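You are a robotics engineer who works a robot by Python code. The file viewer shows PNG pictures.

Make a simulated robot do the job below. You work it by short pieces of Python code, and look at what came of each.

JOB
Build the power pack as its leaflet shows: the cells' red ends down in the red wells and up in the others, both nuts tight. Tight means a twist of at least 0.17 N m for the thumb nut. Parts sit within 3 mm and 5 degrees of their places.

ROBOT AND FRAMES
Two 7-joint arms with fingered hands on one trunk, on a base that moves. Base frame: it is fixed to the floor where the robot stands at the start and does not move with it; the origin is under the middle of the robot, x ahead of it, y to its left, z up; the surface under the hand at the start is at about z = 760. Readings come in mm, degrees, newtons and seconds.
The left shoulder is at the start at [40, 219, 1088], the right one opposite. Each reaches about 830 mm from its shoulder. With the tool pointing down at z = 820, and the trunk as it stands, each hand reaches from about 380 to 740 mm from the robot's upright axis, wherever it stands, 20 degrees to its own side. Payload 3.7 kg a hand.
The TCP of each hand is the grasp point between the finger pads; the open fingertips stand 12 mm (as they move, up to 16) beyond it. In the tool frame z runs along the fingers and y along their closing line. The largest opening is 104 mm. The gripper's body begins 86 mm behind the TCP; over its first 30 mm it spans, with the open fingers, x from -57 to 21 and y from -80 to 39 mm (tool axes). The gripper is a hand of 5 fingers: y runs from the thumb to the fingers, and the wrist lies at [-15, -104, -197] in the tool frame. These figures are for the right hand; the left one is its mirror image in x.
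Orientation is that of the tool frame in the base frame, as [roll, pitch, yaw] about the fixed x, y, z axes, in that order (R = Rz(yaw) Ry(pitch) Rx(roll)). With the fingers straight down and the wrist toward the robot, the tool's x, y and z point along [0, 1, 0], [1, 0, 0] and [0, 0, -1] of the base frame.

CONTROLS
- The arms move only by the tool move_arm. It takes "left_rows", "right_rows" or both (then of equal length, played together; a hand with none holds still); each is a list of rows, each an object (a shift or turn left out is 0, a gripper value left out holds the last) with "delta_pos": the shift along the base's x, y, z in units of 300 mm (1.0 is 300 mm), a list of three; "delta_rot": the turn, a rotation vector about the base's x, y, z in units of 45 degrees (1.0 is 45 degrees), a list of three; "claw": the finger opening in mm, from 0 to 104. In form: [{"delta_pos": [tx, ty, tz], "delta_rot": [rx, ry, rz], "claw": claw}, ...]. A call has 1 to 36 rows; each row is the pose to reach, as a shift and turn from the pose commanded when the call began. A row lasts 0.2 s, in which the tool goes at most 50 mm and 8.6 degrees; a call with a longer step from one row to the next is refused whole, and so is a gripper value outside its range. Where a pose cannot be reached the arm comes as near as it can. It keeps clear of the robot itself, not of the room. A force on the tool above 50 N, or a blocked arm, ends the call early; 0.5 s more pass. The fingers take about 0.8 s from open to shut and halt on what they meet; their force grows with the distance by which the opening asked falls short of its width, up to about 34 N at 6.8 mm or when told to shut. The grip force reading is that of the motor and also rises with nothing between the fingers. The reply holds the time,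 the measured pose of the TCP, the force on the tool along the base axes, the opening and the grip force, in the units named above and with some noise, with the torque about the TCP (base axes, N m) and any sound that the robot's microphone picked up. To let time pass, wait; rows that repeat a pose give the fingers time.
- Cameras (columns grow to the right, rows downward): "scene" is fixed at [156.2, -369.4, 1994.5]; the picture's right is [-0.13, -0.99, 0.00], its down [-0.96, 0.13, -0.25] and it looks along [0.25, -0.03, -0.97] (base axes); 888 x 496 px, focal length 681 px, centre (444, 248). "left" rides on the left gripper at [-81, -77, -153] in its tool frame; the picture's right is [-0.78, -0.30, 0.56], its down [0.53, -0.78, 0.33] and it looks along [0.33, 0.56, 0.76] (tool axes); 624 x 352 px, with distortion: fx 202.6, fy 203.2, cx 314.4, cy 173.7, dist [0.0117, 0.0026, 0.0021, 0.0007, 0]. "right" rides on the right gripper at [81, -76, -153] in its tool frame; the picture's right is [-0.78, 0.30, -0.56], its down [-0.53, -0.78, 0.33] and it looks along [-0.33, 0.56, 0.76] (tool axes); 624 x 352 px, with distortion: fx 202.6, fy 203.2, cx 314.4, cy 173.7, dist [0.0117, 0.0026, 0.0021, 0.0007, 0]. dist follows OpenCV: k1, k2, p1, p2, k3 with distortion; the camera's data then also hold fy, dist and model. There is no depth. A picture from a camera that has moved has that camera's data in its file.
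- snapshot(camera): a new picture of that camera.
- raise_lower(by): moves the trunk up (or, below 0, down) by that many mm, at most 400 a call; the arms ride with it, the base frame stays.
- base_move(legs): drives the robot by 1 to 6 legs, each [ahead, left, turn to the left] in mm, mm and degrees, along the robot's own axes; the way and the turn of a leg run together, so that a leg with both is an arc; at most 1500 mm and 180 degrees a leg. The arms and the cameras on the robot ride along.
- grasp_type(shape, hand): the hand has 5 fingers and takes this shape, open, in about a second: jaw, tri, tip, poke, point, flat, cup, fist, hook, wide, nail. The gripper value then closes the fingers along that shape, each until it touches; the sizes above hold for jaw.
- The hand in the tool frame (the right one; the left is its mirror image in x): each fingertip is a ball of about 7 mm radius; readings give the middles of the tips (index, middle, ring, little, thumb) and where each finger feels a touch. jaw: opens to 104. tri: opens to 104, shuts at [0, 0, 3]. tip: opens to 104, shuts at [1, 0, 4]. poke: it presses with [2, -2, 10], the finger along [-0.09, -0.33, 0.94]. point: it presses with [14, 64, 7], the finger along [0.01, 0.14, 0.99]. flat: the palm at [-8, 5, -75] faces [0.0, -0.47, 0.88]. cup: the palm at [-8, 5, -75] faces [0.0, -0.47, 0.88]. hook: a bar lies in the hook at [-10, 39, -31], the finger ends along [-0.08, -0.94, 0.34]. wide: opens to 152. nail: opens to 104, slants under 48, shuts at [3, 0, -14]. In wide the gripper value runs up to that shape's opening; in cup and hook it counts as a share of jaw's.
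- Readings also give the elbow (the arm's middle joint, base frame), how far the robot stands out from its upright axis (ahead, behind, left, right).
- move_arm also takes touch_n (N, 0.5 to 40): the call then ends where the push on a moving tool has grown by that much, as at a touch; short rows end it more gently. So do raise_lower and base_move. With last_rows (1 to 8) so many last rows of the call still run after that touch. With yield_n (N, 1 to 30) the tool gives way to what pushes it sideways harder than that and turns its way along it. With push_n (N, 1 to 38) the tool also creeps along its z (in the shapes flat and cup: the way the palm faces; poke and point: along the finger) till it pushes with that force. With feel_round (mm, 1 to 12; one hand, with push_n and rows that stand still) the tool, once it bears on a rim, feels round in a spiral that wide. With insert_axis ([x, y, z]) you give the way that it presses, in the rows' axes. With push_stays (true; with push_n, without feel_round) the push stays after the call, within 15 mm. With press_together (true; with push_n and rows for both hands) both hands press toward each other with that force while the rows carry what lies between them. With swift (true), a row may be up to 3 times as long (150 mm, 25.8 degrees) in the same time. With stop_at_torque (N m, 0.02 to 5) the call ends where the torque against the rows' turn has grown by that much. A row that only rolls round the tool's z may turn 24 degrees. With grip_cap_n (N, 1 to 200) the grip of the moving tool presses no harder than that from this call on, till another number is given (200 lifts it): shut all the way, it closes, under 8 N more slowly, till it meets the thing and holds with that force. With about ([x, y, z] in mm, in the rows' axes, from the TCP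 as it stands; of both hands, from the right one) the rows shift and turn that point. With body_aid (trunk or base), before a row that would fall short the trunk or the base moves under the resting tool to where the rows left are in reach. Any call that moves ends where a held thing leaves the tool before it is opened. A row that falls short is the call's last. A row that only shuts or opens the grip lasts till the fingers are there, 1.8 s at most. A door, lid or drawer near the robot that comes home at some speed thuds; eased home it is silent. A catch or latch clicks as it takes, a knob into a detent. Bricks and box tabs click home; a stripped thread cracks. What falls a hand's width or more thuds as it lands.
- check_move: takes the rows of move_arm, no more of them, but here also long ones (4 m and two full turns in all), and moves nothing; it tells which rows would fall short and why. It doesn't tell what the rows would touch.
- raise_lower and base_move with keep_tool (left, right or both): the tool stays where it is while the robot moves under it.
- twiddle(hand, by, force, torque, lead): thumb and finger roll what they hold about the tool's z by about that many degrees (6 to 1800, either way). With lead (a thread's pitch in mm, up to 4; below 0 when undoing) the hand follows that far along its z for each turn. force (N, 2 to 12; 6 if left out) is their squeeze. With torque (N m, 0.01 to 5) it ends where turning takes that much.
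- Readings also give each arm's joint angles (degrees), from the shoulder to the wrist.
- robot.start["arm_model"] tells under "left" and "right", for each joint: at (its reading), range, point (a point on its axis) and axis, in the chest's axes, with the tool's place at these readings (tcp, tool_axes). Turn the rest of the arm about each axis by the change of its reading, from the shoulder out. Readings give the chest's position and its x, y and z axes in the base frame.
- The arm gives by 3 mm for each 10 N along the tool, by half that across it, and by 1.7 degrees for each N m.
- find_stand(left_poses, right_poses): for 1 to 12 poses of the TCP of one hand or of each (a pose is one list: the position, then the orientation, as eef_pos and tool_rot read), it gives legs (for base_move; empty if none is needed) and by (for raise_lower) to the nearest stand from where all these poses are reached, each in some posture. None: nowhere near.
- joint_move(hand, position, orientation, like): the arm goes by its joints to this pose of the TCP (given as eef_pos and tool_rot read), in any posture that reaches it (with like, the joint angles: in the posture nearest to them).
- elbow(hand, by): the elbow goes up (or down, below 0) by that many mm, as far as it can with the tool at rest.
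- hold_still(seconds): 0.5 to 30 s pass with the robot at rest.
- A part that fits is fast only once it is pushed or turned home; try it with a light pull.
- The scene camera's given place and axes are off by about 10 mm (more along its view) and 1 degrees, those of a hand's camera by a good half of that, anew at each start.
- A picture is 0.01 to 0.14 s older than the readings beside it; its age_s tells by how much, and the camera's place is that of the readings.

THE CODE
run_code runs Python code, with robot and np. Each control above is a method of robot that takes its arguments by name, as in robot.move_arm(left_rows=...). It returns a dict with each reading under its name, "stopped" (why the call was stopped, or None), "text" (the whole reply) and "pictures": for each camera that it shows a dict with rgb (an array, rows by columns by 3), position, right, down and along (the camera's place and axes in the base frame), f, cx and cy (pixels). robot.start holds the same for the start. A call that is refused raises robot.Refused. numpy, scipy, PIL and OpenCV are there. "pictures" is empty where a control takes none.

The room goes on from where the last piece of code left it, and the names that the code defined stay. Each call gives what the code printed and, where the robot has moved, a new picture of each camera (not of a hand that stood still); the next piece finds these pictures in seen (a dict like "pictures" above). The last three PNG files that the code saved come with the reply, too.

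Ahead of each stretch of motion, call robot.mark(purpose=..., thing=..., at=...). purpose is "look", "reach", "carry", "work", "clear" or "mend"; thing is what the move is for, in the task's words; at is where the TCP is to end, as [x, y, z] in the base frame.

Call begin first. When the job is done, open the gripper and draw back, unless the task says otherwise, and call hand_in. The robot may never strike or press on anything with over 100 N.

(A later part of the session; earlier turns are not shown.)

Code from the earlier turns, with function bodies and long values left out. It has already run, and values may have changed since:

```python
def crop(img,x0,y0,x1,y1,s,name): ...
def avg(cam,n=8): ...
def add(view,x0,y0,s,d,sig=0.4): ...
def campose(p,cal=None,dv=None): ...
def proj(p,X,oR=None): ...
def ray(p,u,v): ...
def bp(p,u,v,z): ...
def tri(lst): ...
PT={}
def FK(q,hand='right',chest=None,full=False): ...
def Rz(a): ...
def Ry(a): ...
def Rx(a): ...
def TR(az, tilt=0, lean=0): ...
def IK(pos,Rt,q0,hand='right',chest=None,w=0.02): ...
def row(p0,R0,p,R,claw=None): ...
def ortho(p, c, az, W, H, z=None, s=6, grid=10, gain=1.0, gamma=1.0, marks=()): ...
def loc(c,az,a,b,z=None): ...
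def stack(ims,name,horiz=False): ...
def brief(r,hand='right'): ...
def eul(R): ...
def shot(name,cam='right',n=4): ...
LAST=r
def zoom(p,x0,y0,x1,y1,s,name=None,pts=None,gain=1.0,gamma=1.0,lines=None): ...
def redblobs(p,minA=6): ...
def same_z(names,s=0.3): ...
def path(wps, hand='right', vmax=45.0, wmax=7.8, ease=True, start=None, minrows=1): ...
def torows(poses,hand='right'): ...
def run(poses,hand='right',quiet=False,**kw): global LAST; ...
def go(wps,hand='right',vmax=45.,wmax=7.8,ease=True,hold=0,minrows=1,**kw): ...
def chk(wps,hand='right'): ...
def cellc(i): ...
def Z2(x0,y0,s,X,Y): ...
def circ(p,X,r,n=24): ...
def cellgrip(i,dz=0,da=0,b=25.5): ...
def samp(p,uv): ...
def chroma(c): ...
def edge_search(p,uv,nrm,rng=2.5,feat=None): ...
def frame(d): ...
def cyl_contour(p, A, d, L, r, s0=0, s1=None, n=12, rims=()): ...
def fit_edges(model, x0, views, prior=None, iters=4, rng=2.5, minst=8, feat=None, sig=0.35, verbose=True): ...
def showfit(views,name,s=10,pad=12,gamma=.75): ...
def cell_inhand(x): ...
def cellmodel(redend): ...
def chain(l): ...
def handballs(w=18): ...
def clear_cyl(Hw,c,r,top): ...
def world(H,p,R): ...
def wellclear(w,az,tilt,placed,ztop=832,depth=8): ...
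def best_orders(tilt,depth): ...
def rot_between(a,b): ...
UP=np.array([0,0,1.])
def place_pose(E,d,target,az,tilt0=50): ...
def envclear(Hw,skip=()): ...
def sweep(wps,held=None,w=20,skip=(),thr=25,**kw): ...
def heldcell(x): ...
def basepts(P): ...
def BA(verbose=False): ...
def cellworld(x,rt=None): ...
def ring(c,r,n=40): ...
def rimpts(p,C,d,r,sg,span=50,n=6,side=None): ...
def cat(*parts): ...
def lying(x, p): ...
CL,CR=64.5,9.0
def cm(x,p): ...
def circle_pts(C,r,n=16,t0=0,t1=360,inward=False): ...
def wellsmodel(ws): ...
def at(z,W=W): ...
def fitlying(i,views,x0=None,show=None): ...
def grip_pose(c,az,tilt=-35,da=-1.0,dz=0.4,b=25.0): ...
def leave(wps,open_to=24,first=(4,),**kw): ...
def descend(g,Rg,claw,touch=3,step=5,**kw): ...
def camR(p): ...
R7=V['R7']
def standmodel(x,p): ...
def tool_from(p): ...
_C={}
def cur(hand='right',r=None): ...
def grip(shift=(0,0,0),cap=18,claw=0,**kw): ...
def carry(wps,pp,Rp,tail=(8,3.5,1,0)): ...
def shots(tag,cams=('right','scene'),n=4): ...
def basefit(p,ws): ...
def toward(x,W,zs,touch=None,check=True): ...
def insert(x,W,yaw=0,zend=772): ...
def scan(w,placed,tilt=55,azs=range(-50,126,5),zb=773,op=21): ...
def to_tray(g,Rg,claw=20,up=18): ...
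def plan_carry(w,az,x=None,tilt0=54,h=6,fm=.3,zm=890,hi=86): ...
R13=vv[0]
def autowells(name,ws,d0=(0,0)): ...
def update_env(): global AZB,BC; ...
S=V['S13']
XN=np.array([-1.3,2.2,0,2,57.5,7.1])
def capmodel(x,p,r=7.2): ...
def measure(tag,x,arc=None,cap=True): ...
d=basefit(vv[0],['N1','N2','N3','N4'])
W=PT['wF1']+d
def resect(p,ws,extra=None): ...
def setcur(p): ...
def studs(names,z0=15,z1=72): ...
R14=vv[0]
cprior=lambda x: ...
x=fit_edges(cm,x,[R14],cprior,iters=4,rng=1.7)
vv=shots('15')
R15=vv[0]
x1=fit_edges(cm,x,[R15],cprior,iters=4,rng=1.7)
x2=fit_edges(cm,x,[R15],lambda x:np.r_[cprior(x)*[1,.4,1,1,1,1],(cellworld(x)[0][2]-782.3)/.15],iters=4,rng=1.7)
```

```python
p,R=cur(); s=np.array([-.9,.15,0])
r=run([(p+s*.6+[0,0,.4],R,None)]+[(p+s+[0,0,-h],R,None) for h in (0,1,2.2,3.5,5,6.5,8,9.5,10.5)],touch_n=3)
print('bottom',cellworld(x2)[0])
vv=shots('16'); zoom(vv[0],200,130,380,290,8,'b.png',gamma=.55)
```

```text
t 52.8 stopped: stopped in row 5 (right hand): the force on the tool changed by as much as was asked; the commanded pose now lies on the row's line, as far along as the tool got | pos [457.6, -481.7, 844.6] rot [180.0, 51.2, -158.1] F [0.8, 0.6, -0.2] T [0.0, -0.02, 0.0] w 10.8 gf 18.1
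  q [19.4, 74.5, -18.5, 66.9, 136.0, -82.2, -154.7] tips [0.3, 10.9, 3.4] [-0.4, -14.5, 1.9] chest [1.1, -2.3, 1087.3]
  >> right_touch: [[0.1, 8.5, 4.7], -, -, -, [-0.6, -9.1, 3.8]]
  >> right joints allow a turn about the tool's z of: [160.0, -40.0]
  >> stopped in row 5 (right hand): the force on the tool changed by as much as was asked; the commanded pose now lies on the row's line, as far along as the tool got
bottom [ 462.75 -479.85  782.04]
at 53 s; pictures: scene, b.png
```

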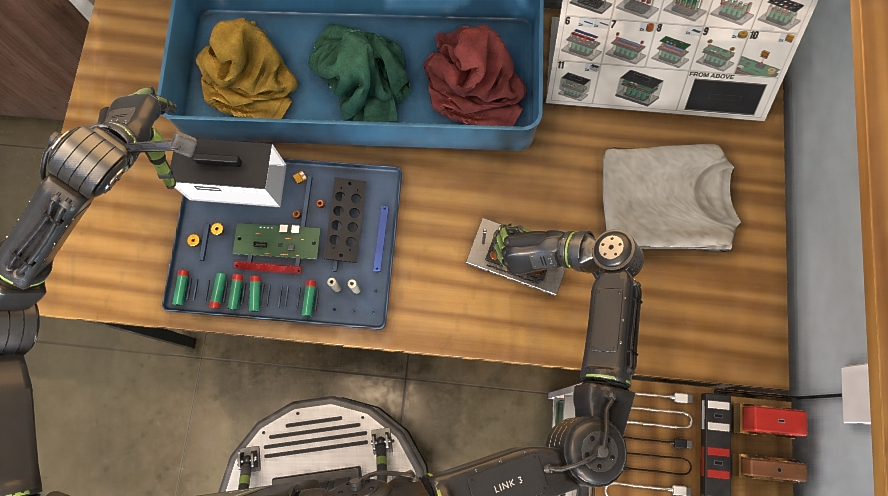

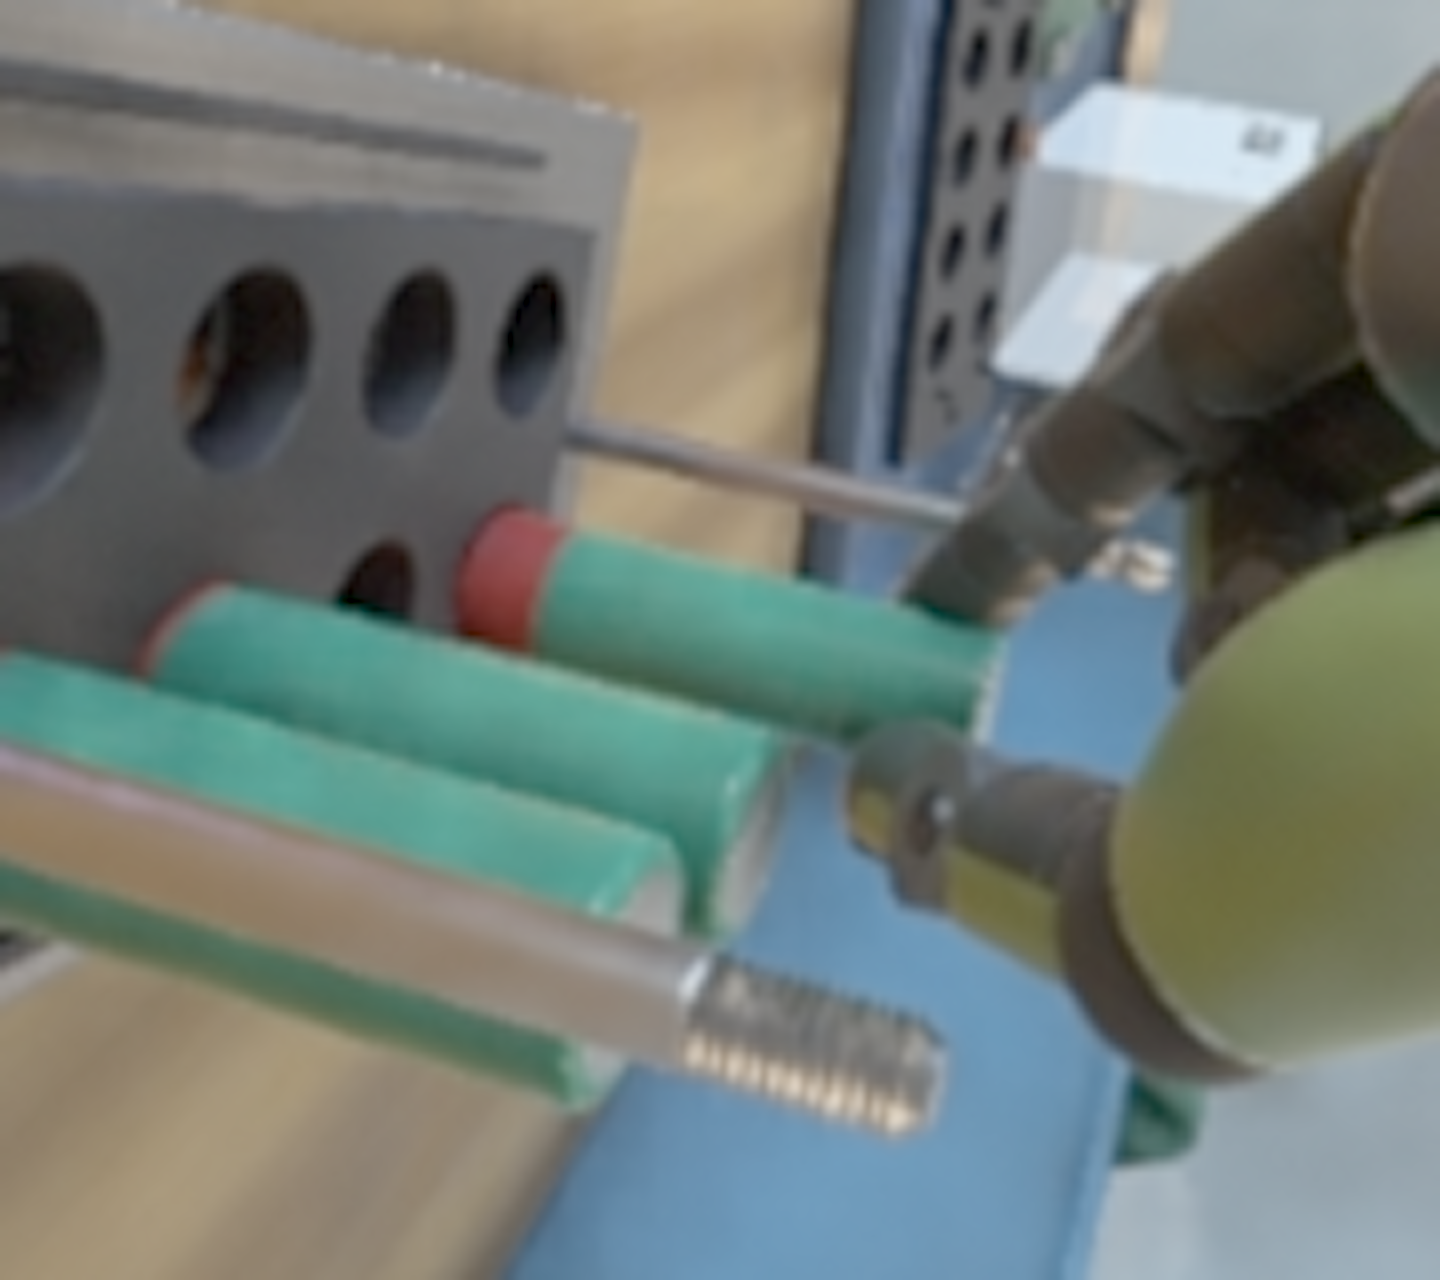

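```python
R16=vv[0]; resect(R16,['N1','N2','N3','N4'],studs(['studR'],3,20)); setcur(R16); print(R14['rt'][0],R15['rt'][0],R16['rt'][0])
x2=fit_edges(cm,x2,[R16],lambda x:np.r_[cprior(x)*[1,.4,1,1,1,1],(cellworld(x)[0][2]-782.3)/.15],iters=4,rng=1.7); print(cellworld(x2),PT['wF1'])
# the well itself, from the view before it was covered
resect(R13,['N1','N2','N3','N4'],studs(['studR'],3,20))
xf=fit_edges(lambda x,q:circle_pts(PT['wF1']+[x[0],x[1],0],9.3,16,100,280),[0,0],[R13],None,iters=3,rng=1.5,minst=5); showfit([R13],'a.png',s=20)
stack([zoom(q,245,180,295,225,17,gamma=.5,lines=[ring(PT['wF1'],9.4)]) for q in (R15,R16)],'b.png',True)
```

```text
fit [-0.78  0.16 -0.42] +- [0.13 0.11 0.12] n [95] rms 0.25
[ 460.22 -479.21  844.71] [ 459.23 -480.85  842.24] [ 458.34 -481.65  842.43]
fit [ 0.14  4.38 -0.04  3.15 57.25  7.1 ] +- [0.33 0.63 0.44 0.74 0.11 0.15] n [40] rms 0.31
(array([ 463.96, -479.41,  782.29]), array([0.01, 0.01, 1.  ])) [ 464.02 -479.56  782.3 ]
fit [-0.03  0.    0.46] +- [0.12 0.1  0.11] n [96] rms 0.25
fit [-0.27 -0.01] +- [0.19 0.2 ] n [16] rms 0.11
at 53 s; pictures: a.png, b.png
```

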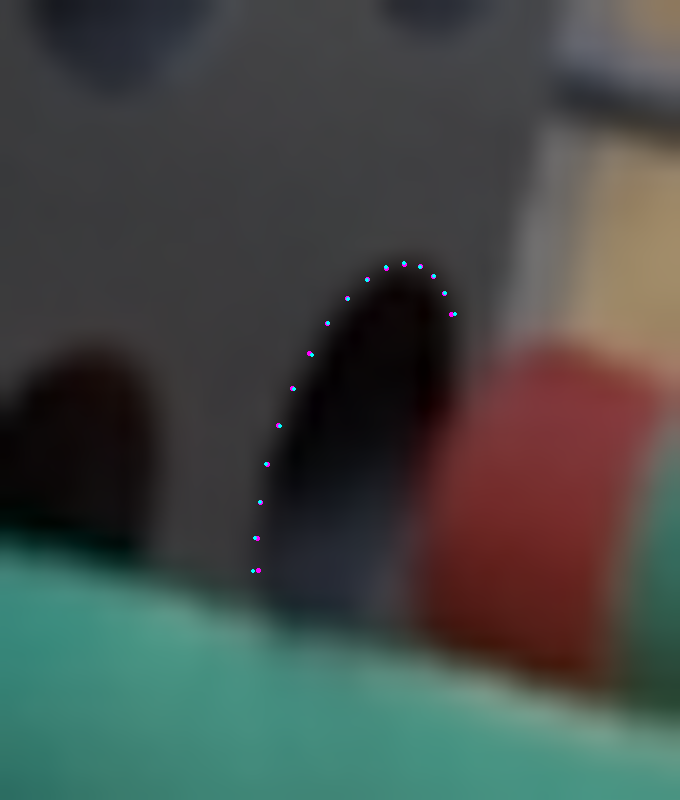

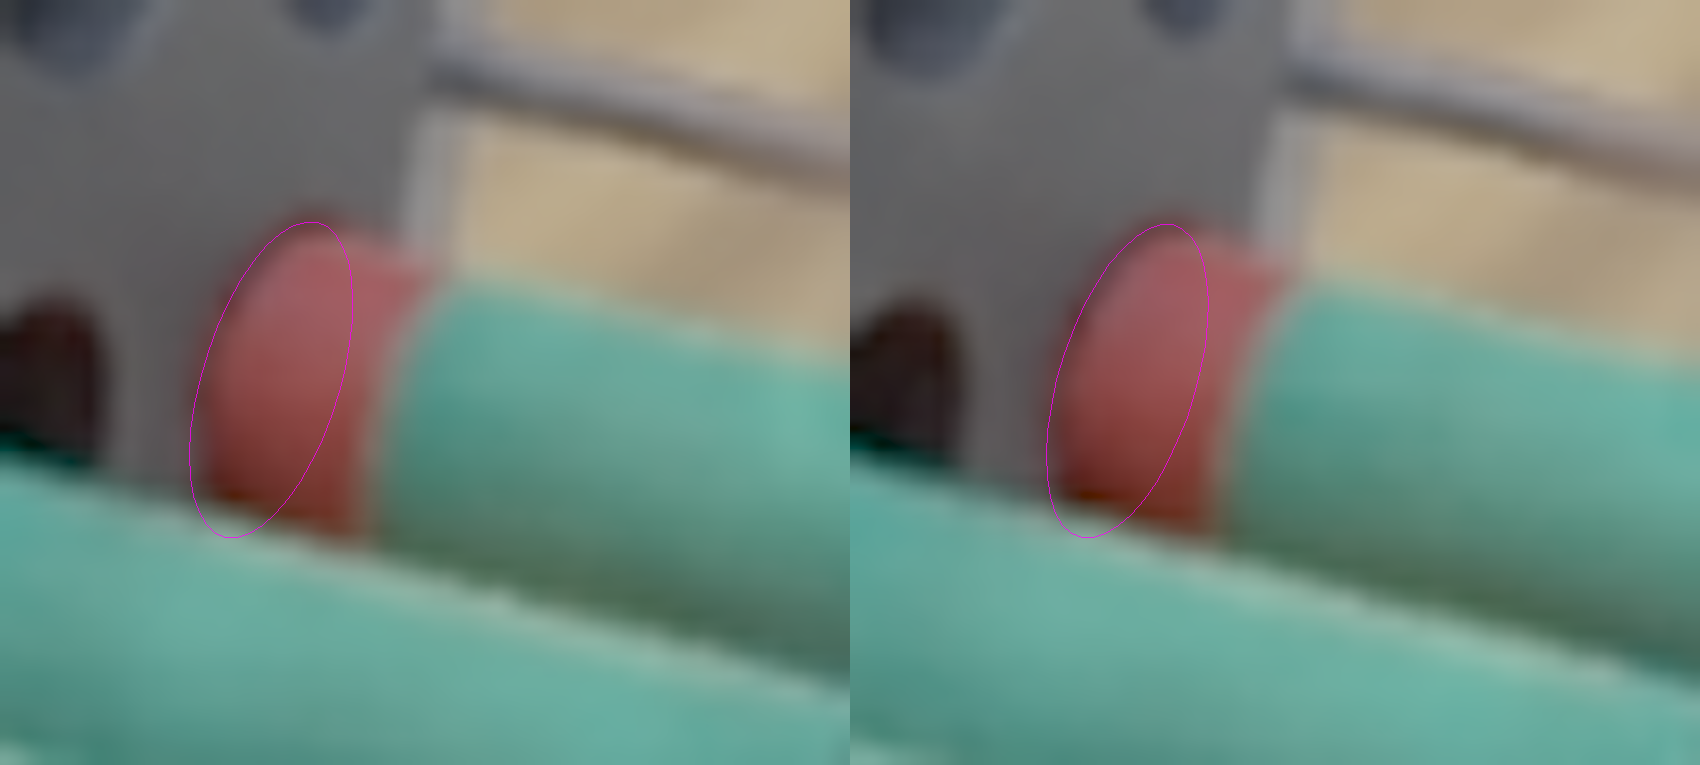

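```python
p,R=cur(); s=np.array([-.7,.95,0])
r=run([(p+s*.7+[0,0,.6],R,None),(p+s+[0,0,.5],R,None)]+[(p+s+[0,0,-h],R,None) for h in (.3,1.2,2.3,3.5,5,6.5,8,9.5,10.5)],touch_n=3)
print('bottom',cellworld(x2)[0])
vv=shots('17'); zoom(vv[0],200,130,380,290,8,'b.png',gamma=.55)
```

```text
t 54.6 stopped: stopped in row 6 (right hand): the force on the tool changed by as much as was asked; the commanded pose now lies on the row's line, as far along as the tool got | pos [456.3, -480.3, 843.2] rot [180.0, 51.2, -158.1] F [0.7, 0.6, 0.3] T [0.0, -0.01, 0.04] w 10.8 gf 18.2
  q [18.7, 74.8, -18.2, 67.3, 136.3, -81.8, -154.7] tips [0.3, 10.9, 3.4] [-0.4, -14.5, 1.9] chest [1.1, -2.3, 1087.3]
  >> right_touch: [[0.4, 7.8, 5.4], -, -, -, [-1.7, -8.6, 4.4]]
  >> right joints allow a turn about the tool's z of: [160.0, -40.0]
  >> stopped in row 6 (right hand): the force on the tool changed by as much as was asked; the commanded pose now lies on the row's line, as far along as the tool got
bottom [ 461.45 -478.56  782.76]
at 55 s; pictures: scene, b.png
```

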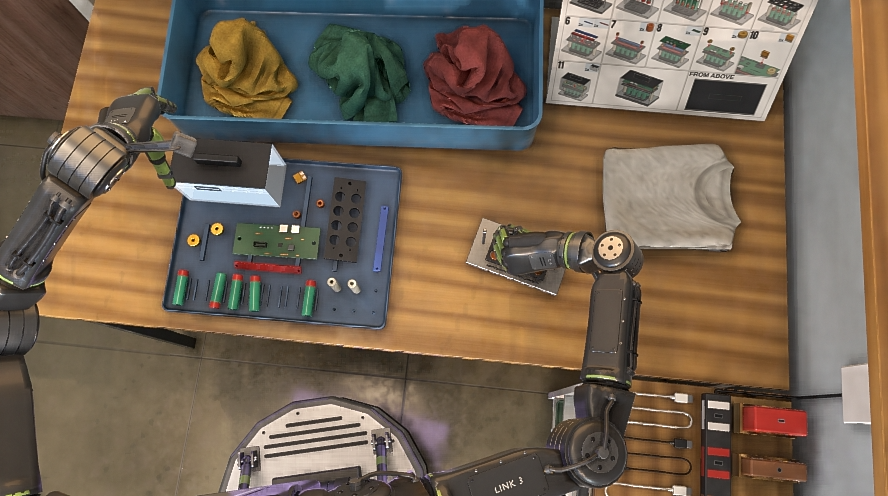

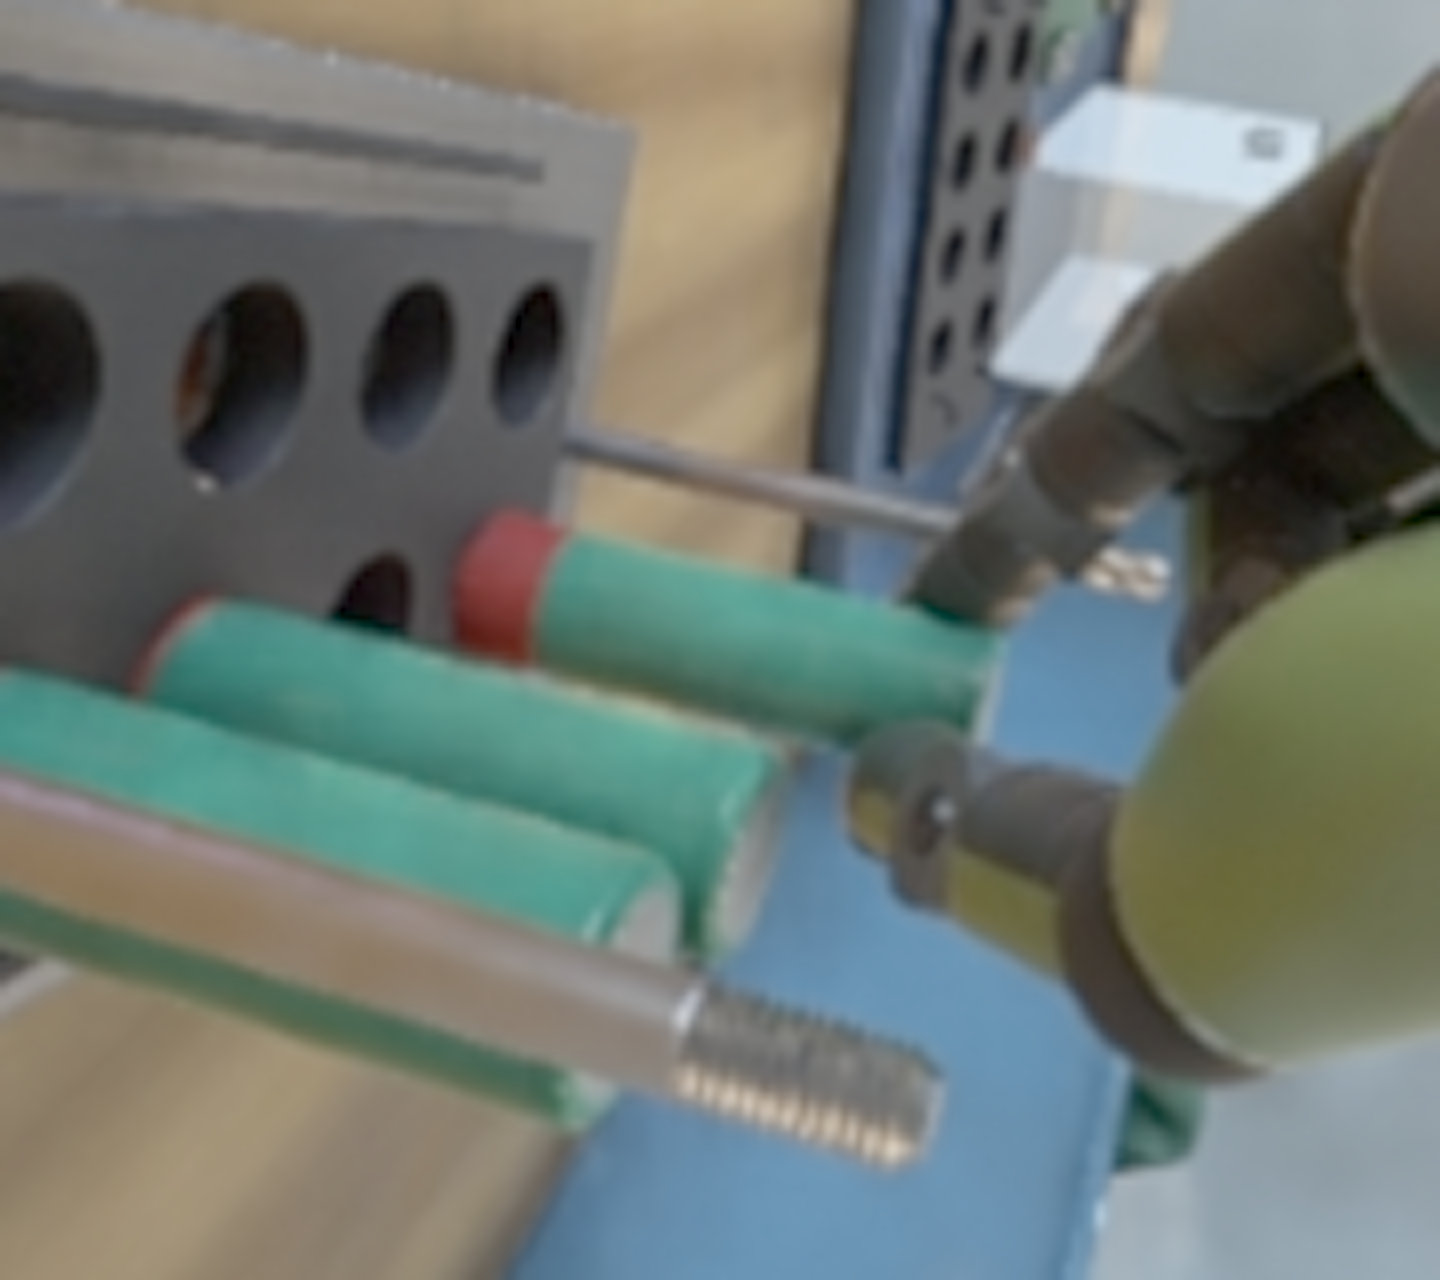

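```python
R17=vv[0]; resect(R17,['N1','N2','N3','N4'],studs(['studR'],3,20)); setcur(R17); print(R15['rt'][0],R16['rt'][0],R17['rt'][0])
def cm_top(x,p): return tuple(a[np.r_[KEEP]] for a in cm(x,p))
X,I,T=cm(x2,R17); uv=proj(R17,X); print(uv[[0,12]])
KEEP=np.r_[0:12,20:24,24:40] if uv[0,1]<uv[12,1] else np.r_[8:12,12:24,24:40]
for q in (R13,R14,R15,R16,R17):
    xx=fit_edges(cm_top,x2,[q],lambda x:cprior(x),iters=4,rng=1.7); print('   ',cellworld(xx,q['rt'])[0]-PT['wF1'])
stack([zoom(q,245,180,295,225,17,gamma=.5,lines=[ring(PT['wF1'],9.4)]) for q in (R16,R17)],'b.png',True)
stack([zoom(q,245,180,295,225,17,gamma=.5) for q in (R16,R17)],'c.png',True)
```

```text
fit [-1.53 -0.06  0.64] +- [0.13 0.11 0.12] n [96] rms 0.25
[ 459.23 -480.85  842.24] [ 458.34 -481.65  842.43] [ 457.4  -480.68  842.26]
[[260.06 211.08]
 [265.35 193.47]]
fit [ 0.13  2.73 -1.36  4.2  57.28  7.1 ] +- [0.36 0.66 0.48 0.65 0.19 0.15] n [32] rms 0.26
    [5.86 3.73 4.92]
fit [ 0.04  2.74 -1.18  4.25 57.27  7.1 ] +- [0.38 0.65 0.51 0.65 0.19 0.15] n [32] rms 0.25
    [ 1.6  -0.1   2.36]
fit [ 0.2   2.68 -1.54  4.25 57.13  7.1 ] +- [0.38 0.66 0.49 0.64 0.18 0.15] n [32] rms 0.24
    [ 0.81 -0.52  0.06]
fit [-0.31  2.8  -0.73  4.55 56.97  7.1 ] +- [0.39 0.66 0.48 0.63 0.18 0.15] n [32] rms 0.27
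    [ 0.2  -0.97  0.39]
fit [-0.66  2.72 -0.89  3.97 56.88  7.1 ] +- [0.37 0.66 0.46 0.64 0.18 0.15] n [32] rms 0.21
    [-1.2  -0.77  0.32]
at 55 s; pictures: b.png, c.png
```

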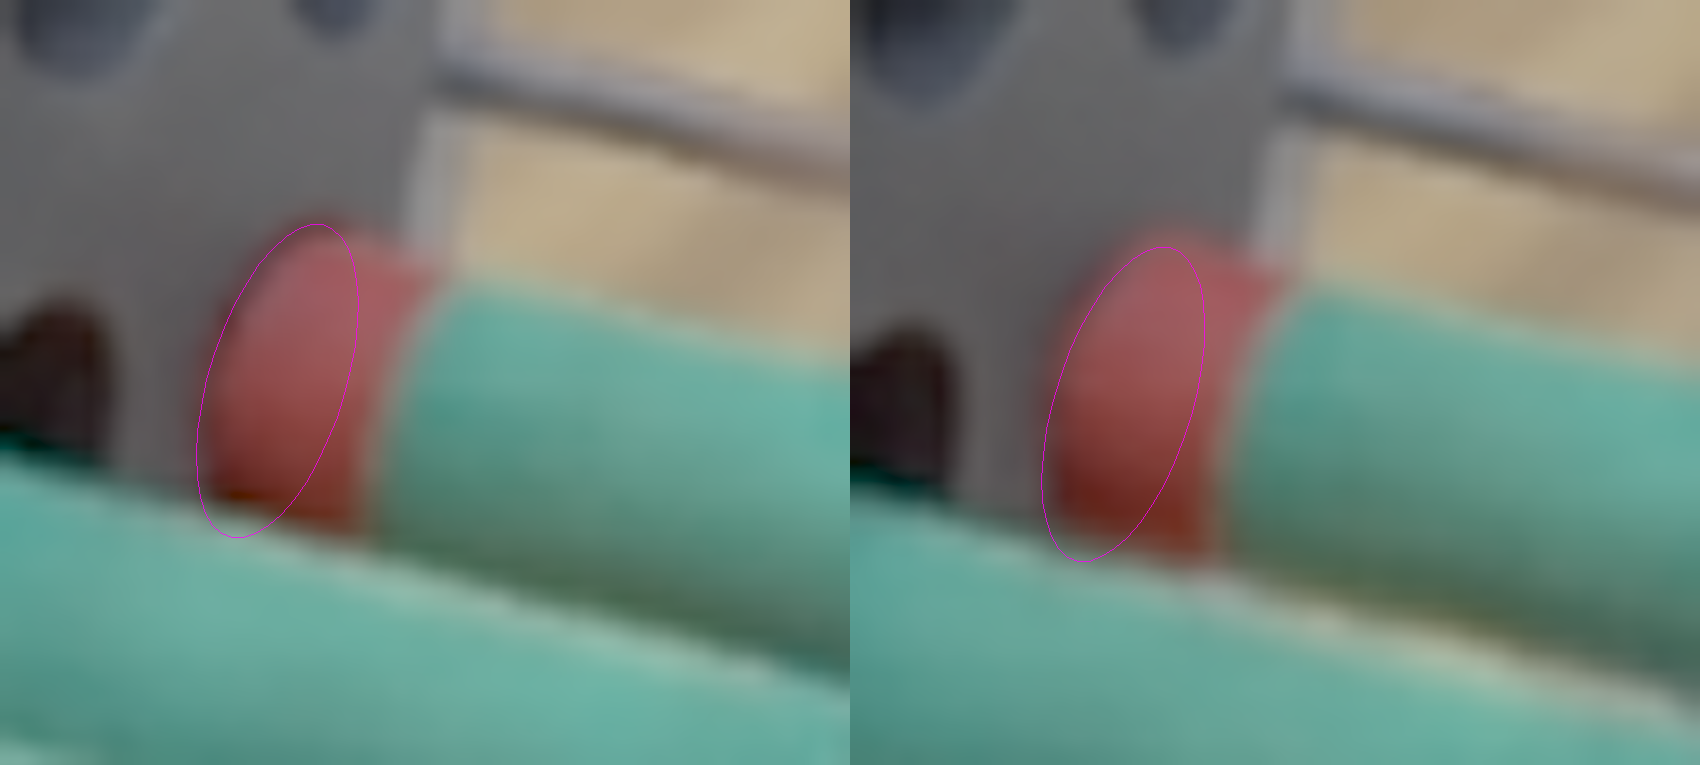

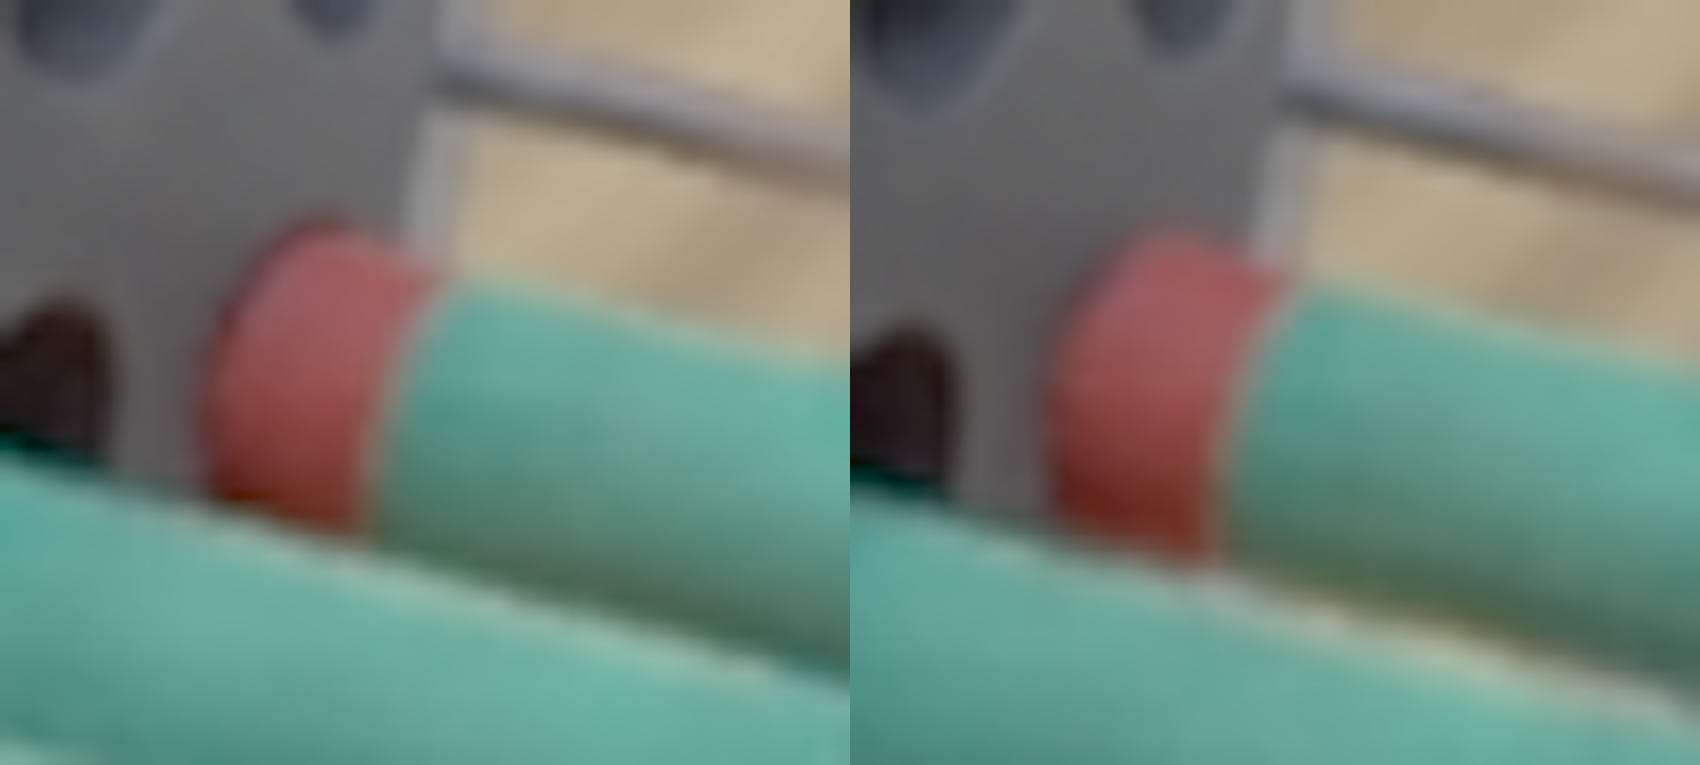

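```python
p,R=cur(); s=np.array([1.1,.6,0])
r=run([(p+s*.5+[0,0,.1],R,None),(p+s+[0,0,-.2],R,None)]+[(p+s+[0,0,-h],R,None) for h in (.7,1.4,2.3,3.5,5,6.5,8,9.5,10.5)],touch_n=4)
print('bottom',cellworld(x2)[0])
vv=shots('18'); zoom(vv[0],200,130,380,290,8,'b.png',gamma=.55)
```

```text
t 56.4 stopped: stopped in row 6 (right hand): the force on the tool changed by as much as was asked; the commanded pose now lies on the row's line, as far along as the tool got | pos [456.9, -479.7, 843.3] rot [-179.9, 51.2, -158.0] F [0.3, 0.1, 2.1] T [-0.02, 0.0, -0.02] w 10.4 gf 18.2
  q [19.3, 74.3, -18.3, 67.1, 135.7, -82.0, -154.5] tips [0.3, 10.9, 3.4] [-0.4, -14.5, 1.9] chest [0.9, -2.1, 1087.3]
  >> right_touch: [[0.5, 8.4, 5.0], -, -, -, [-1.4, -8.9, 4.1]]
  >> right joints allow a turn about the tool's z of: [160.0, -40.0]
  >> stopped in row 6 (right hand): the force on the tool changed by as much as was asked; the commanded pose now lies on the row's line, as far along as the tool got
bottom [ 463.97 -477.34  781.71]
at 56 s; pictures: scene, b.png
```

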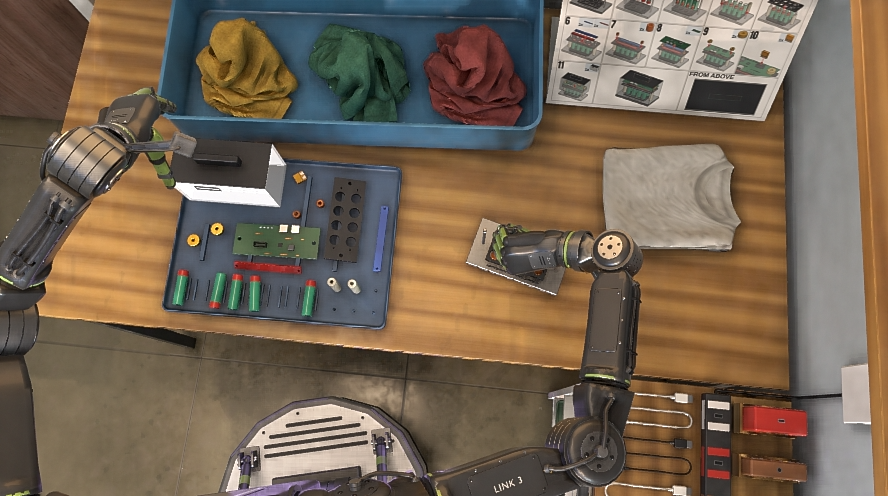

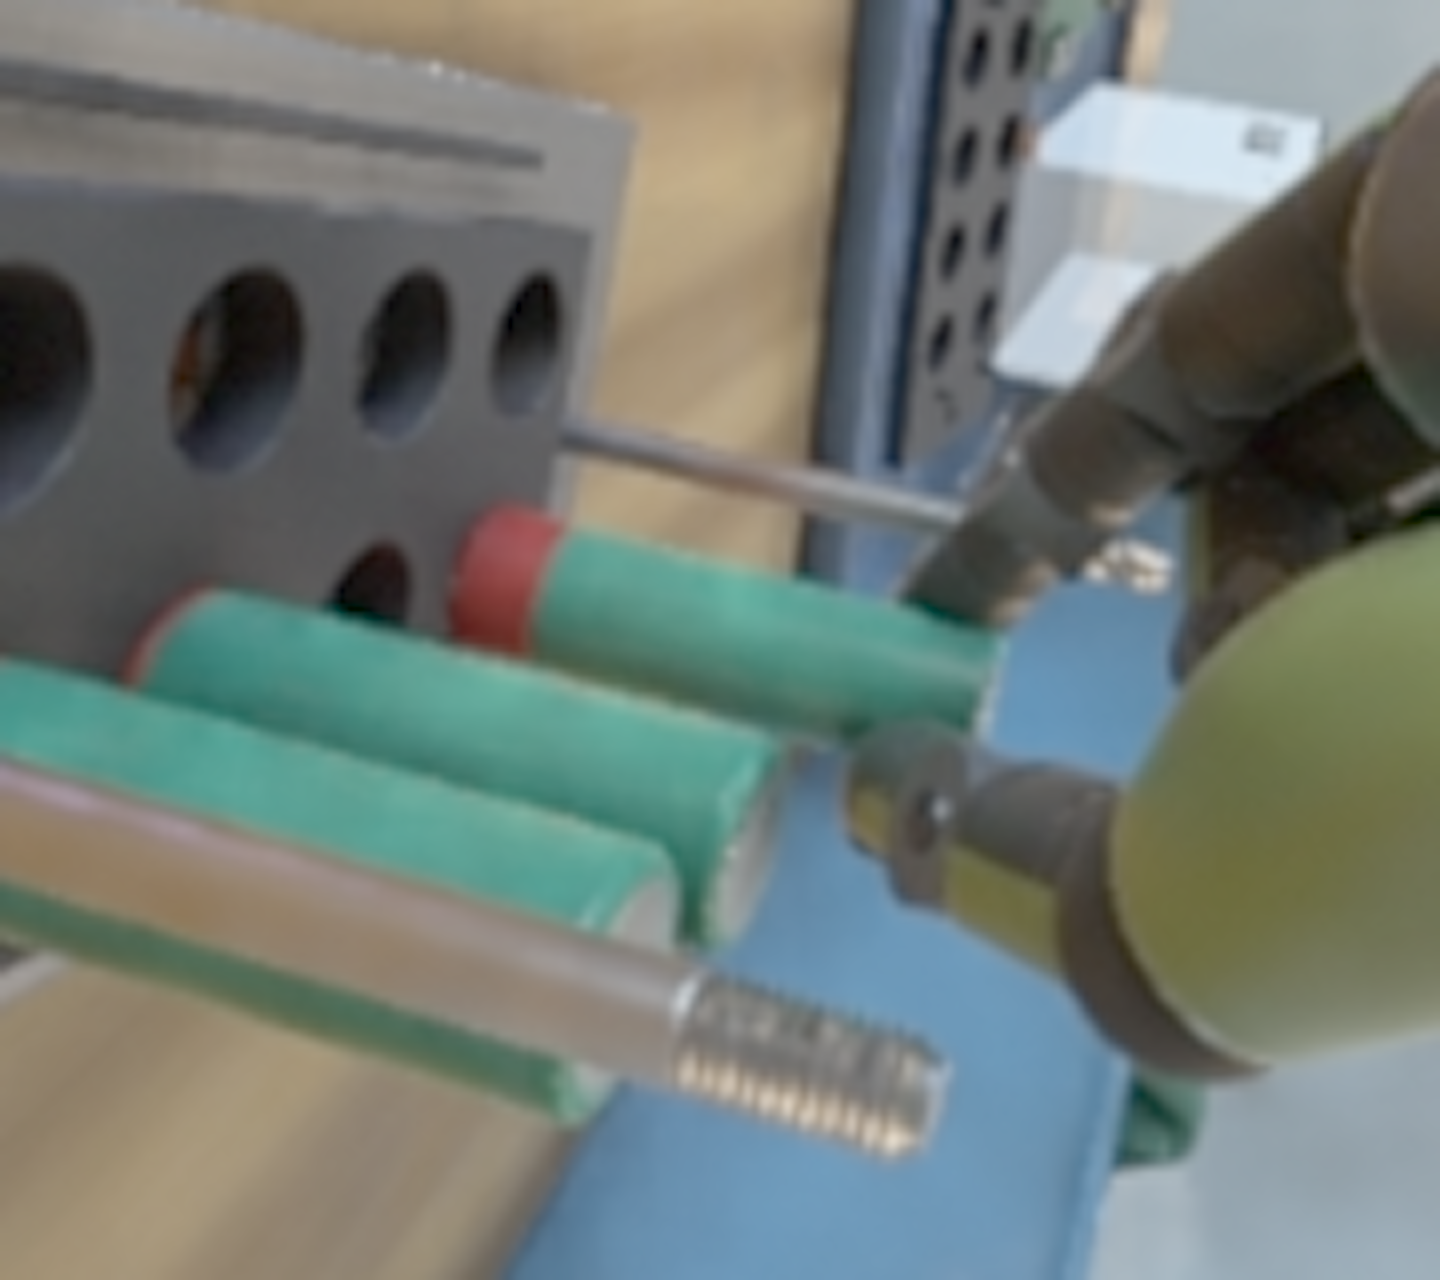

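```python
R18=vv[0]; resect(R18,['N1','N2','N3','N4'],studs(['studR'],3,20)); setcur(R18); print(R17['rt'][0],R18['rt'][0])
for q in (R17,R18):
    xx=fit_edges(cm_top,x2,[q],lambda x:cprior(x),iters=4,rng=1.7); print('   ',cellworld(xx,q['rt'])[0]-PT['wF1'])
    xx=fit_edges(cm_top,x2,[q],lambda x:np.r_[cprior(x),(cellworld(x,q['rt'])[0][2]-782.3)/.1],iters=4,rng=1.7); print('   ',cellworld(xx,q['rt'])[0]-PT['wF1'])
stack([zoom(q,245,180,295,225,17,gamma=.5,lines=[ring(PT['wF1'],9.4)]) for q in (R17,R18)],'b.png',True)
# the first two cells for comparison: their band edge over the holder
def standing(w):
    def m(x,p):
        A=PT['w'+w]+[x[0],x[1],x[2]]; d=np.array([x[3]/100,x[4]/100,1]); d/=np.linalg.norm(d)
        return cat(cyl_contour(p,A,d,CL,CR,14,58,10),rimpts(p,A+d*11,d,CR,1,side=1),rimpts(p,A+d*CL,d,CR,1,side=1))
    return m
for q in (R7,):
    resect(q,['F1','F2','F3','N1','N2','N3','N4'],studs(['studL'])); fit_edges(standing('F4'),[0,0,-9.5,0,0],[q],lambda x:x[:2]/.3,iters=3,rng=1.5)
```

```text
fit [-0.83  0.65 -0.29] +- [0.13 0.11 0.12] n [96] rms 0.26
[ 457.4  -480.68  842.26] [ 459.16 -480.26  842.12]
fit [-0.66  2.72 -0.89  3.97 56.88  7.1 ] +- [0.37 0.66 0.46 0.64 0.18 0.15] n [32] rms 0.21
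    [-1.2  -0.77  0.32]
fit [-0.37  3.32 -1.    3.73 57.11  7.1 ] +- [0.28 0.44 0.45 0.62 0.08 0.15] n [32] rms 0.22
    [-0.93 -0.47  0.05]
fit [-0.54  2.74 -0.95  2.53 57.    7.1 ] +- [0.37 0.65 0.49 0.68 0.18 0.15] n [32] rms 0.23
    [-0.73 -0.74  0.07]
fit [-0.46  2.89 -0.99  2.45 57.06  7.1 ] +- [0.29 0.44 0.47 0.64 0.08 0.15] n [32] rms 0.23
    [-0.67 -0.68  0.01]
fit [-0.22  0.2  -0.45] +- [0.07 0.11 0.08] n [155] rms 0.23
fit [-0.06 -0.08 -9.72  0.37 -2.39] +- [0.19 0.28 0.59 1.17 3.68] n [29] rms 0.27
at 56 s; pictures: b.png
```

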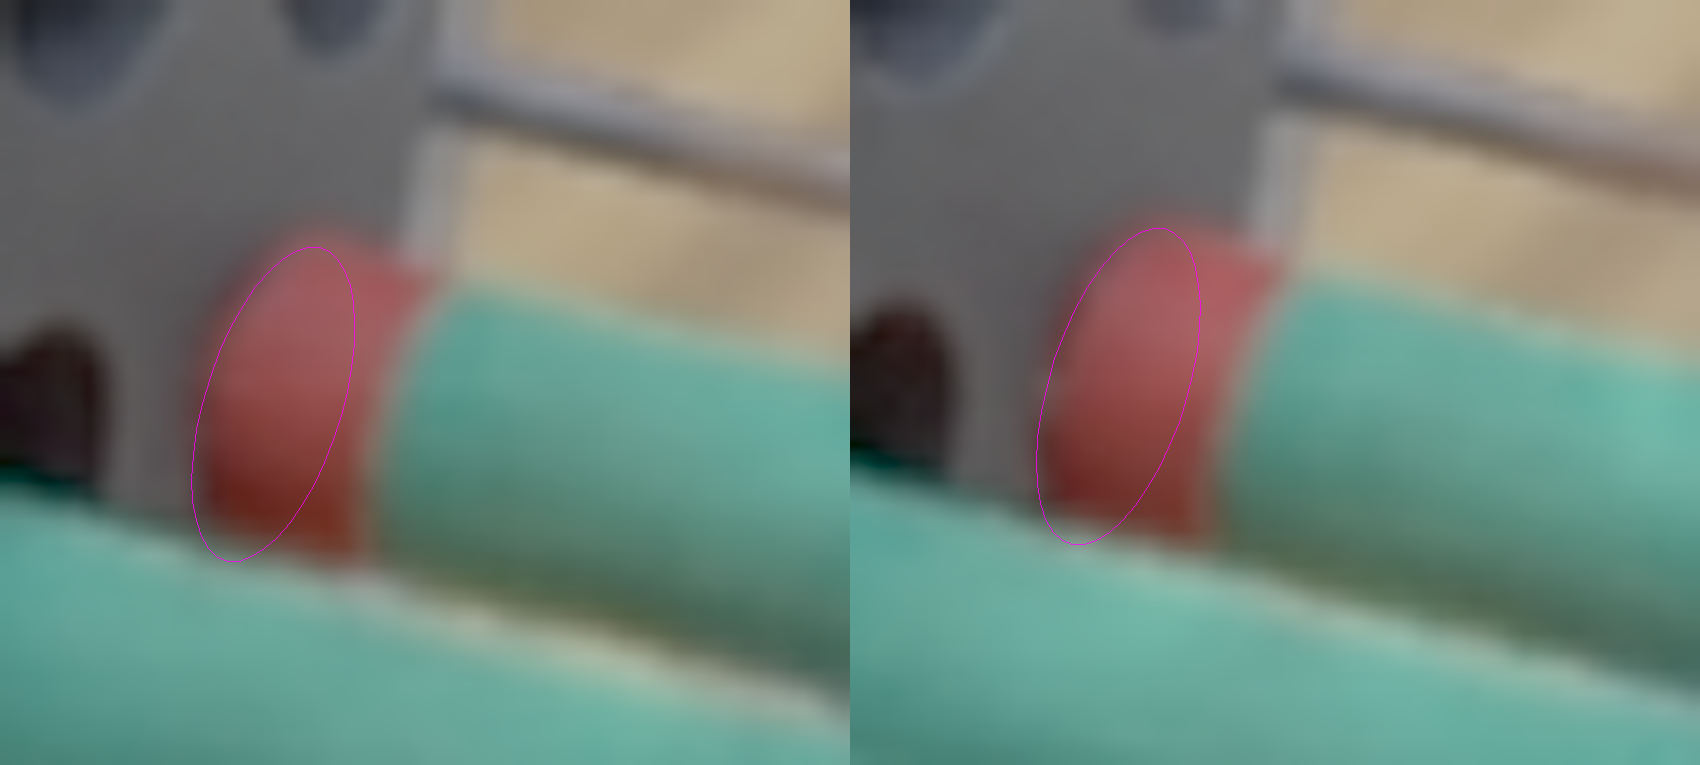

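```python
robot.mark(purpose="mend",thing="cell 2 into the red well",at=(cur()[0]+[.5,.6,-10]).tolist())
p,R=cur(); r=run([(p+[0,0,1.8],R,None),(p+[.3,.5,2.0],R,None)])
vv=shots('19',('right',)); R19=vv[0]; resect(R19,['N1','N2','N3','N4'],studs(['studR'],3,20)); setcur(R19); print(R19['rt'][0])
cp2=lambda x:(x-[-.45,3.0,-1,3,57.05,7.1])/[.4,.35,1,3,.2,.15]
xx=fit_edges(cm_top,xx,[R19],cp2,iters=4,rng=1.7); print('   ',cellworld(xx)[0]-PT['wF1'],cellworld(xx)[1])
zoom(R19,245,180,295,225,20,'b.png',gamma=.5,lines=[ring(PT['wF1'],9.4)])
```

```text
t 56.8 stopped: None | pos [456.4, -480.6, 844.3] rot [-179.8, 51.0, -157.9] F [1.0, -0.3, -0.2] T [-0.02, -0.01, 0.01] w 10.4 gf 17.8
  q [18.9, 74.6, -18.1, 67.5, 136.0, -81.8, -154.4] tips [0.3, 10.9, 3.4] [0.8, -14.1, 2.8] chest [1.2, -2.5, 1087.3]
  >> right_touch: [[0.1, 7.2, 4.4], -, -, -, [0.1, -8.3, 4.1]]
  >> right joints allow a turn about the tool's z of: [160.0, -40.0]
fit [-1.07 -0.44  0.02] +- [0.13 0.11 0.12] n [96] rms 0.27
[ 458.14 -479.92  842.67]
fit [-0.39  2.92 -0.83  3.32 57.21  7.1 ] +- [0.22 0.32 0.4  0.55 0.11 0.15] n [32] rms 0.28
    [-1.05  0.17  0.38] [0.   0.02 1.  ]
at 57 s; pictures: scene, b.png
```

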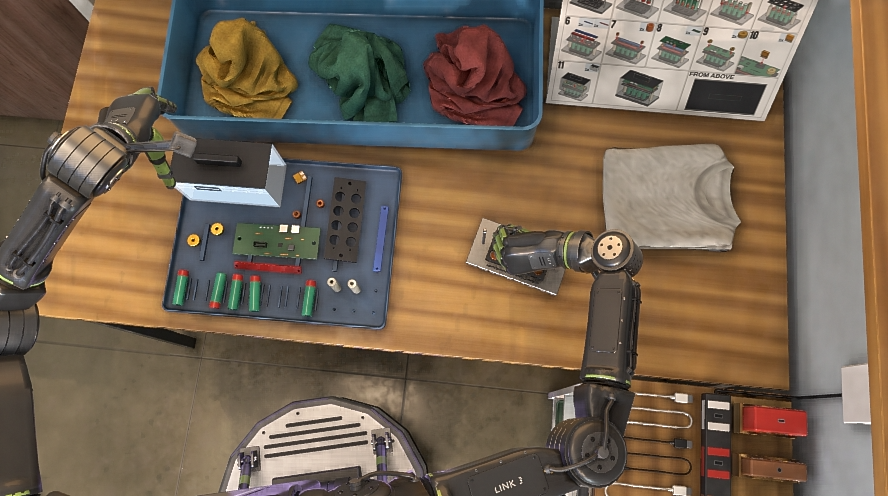

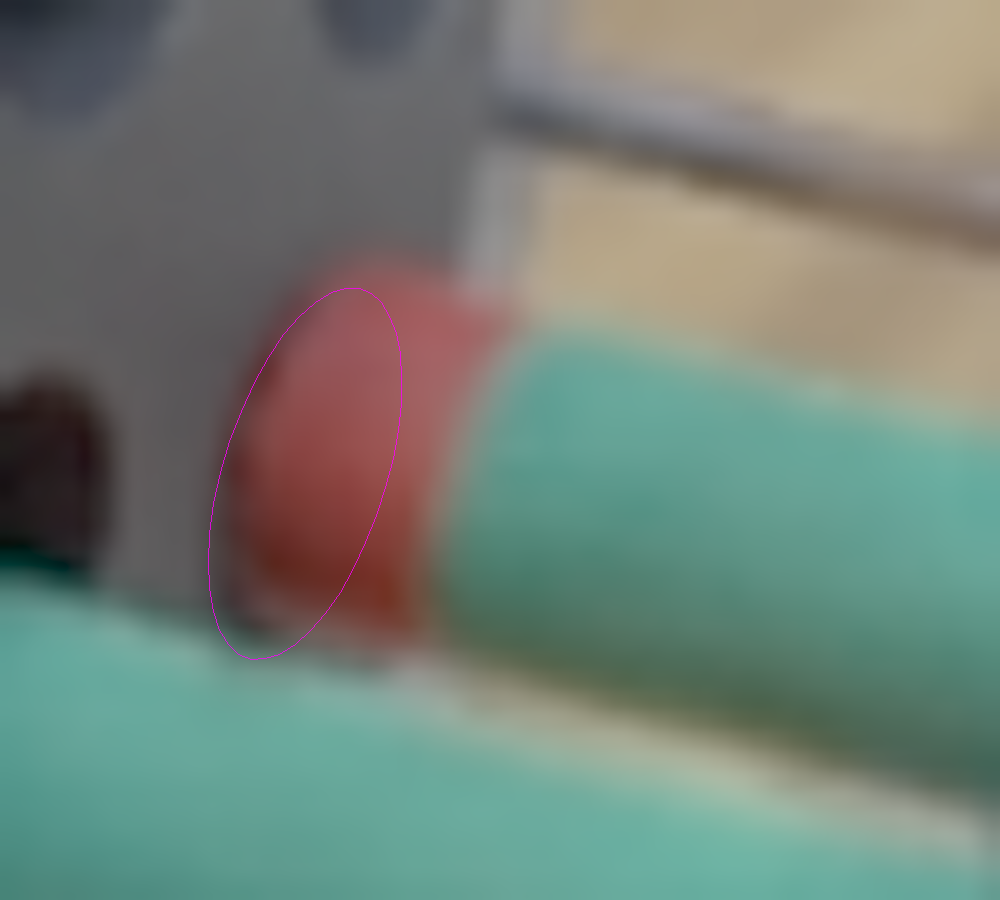

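```python
p,R=cur(); r=run([(p+[0,0,4.5],R,None),(p+[0,-.1,3],R,None),(p+[0,-.1,1.5],R,None),(p+[0,-.1,.6],R,None)])
vv=shots('20',('right',)); R20=vv[0]; resect(R20,['N1','N2','N3','N4'],studs(['studR'],3,20)); setcur(R20); print(R20['rt'][0])
xx=fit_edges(cm_top,xx,[R20],cp2,iters=4,rng=1.7); print('   ',cellworld(xx)[0]-PT['wF1'],cellworld(xx)[1])
zoom(R20,245,180,295,225,20,'b.png',gamma=.5,lines=[ring(PT['wF1'],9.4)])
```

```text
t 58.1 stopped: None | pos [457.5, -480.8, 845.8] rot [-180.0, 51.1, -158.0] F [0.2, 0.2, 0.0] T [-0.02, -0.02, 0.01] w 10.4 gf 18.5
  q [19.5, 74.4, -18.0, 67.2, 135.6, -82.2, -154.1] tips [0.3, 10.9, 3.4] [1.5, -13.4, 3.8] chest [1.1, -2.4, 1087.3]
  >> right_touch: [[-0.3, 6.5, 5.5], -, -, -, [0.1, -9.1, 3.7]]
  >> right joints allow a turn about the tool's z of: [160.0, -40.0]
fit [-0.33 -0.36  0.91] +- [0.12 0.11 0.12] n [95] rms 0.27
[ 459.56 -480.3   844.3 ]
fit [-0.15  2.73  1.58  2.85 57.42  7.1 ] +- [0.22 0.32 0.4  0.5  0.12 0.15] n [32] rms 0.3
    [-1.16  2.03  1.83] [ 0.03 -0.02  1.  ]
at 58 s; pictures: scene, b.png
```

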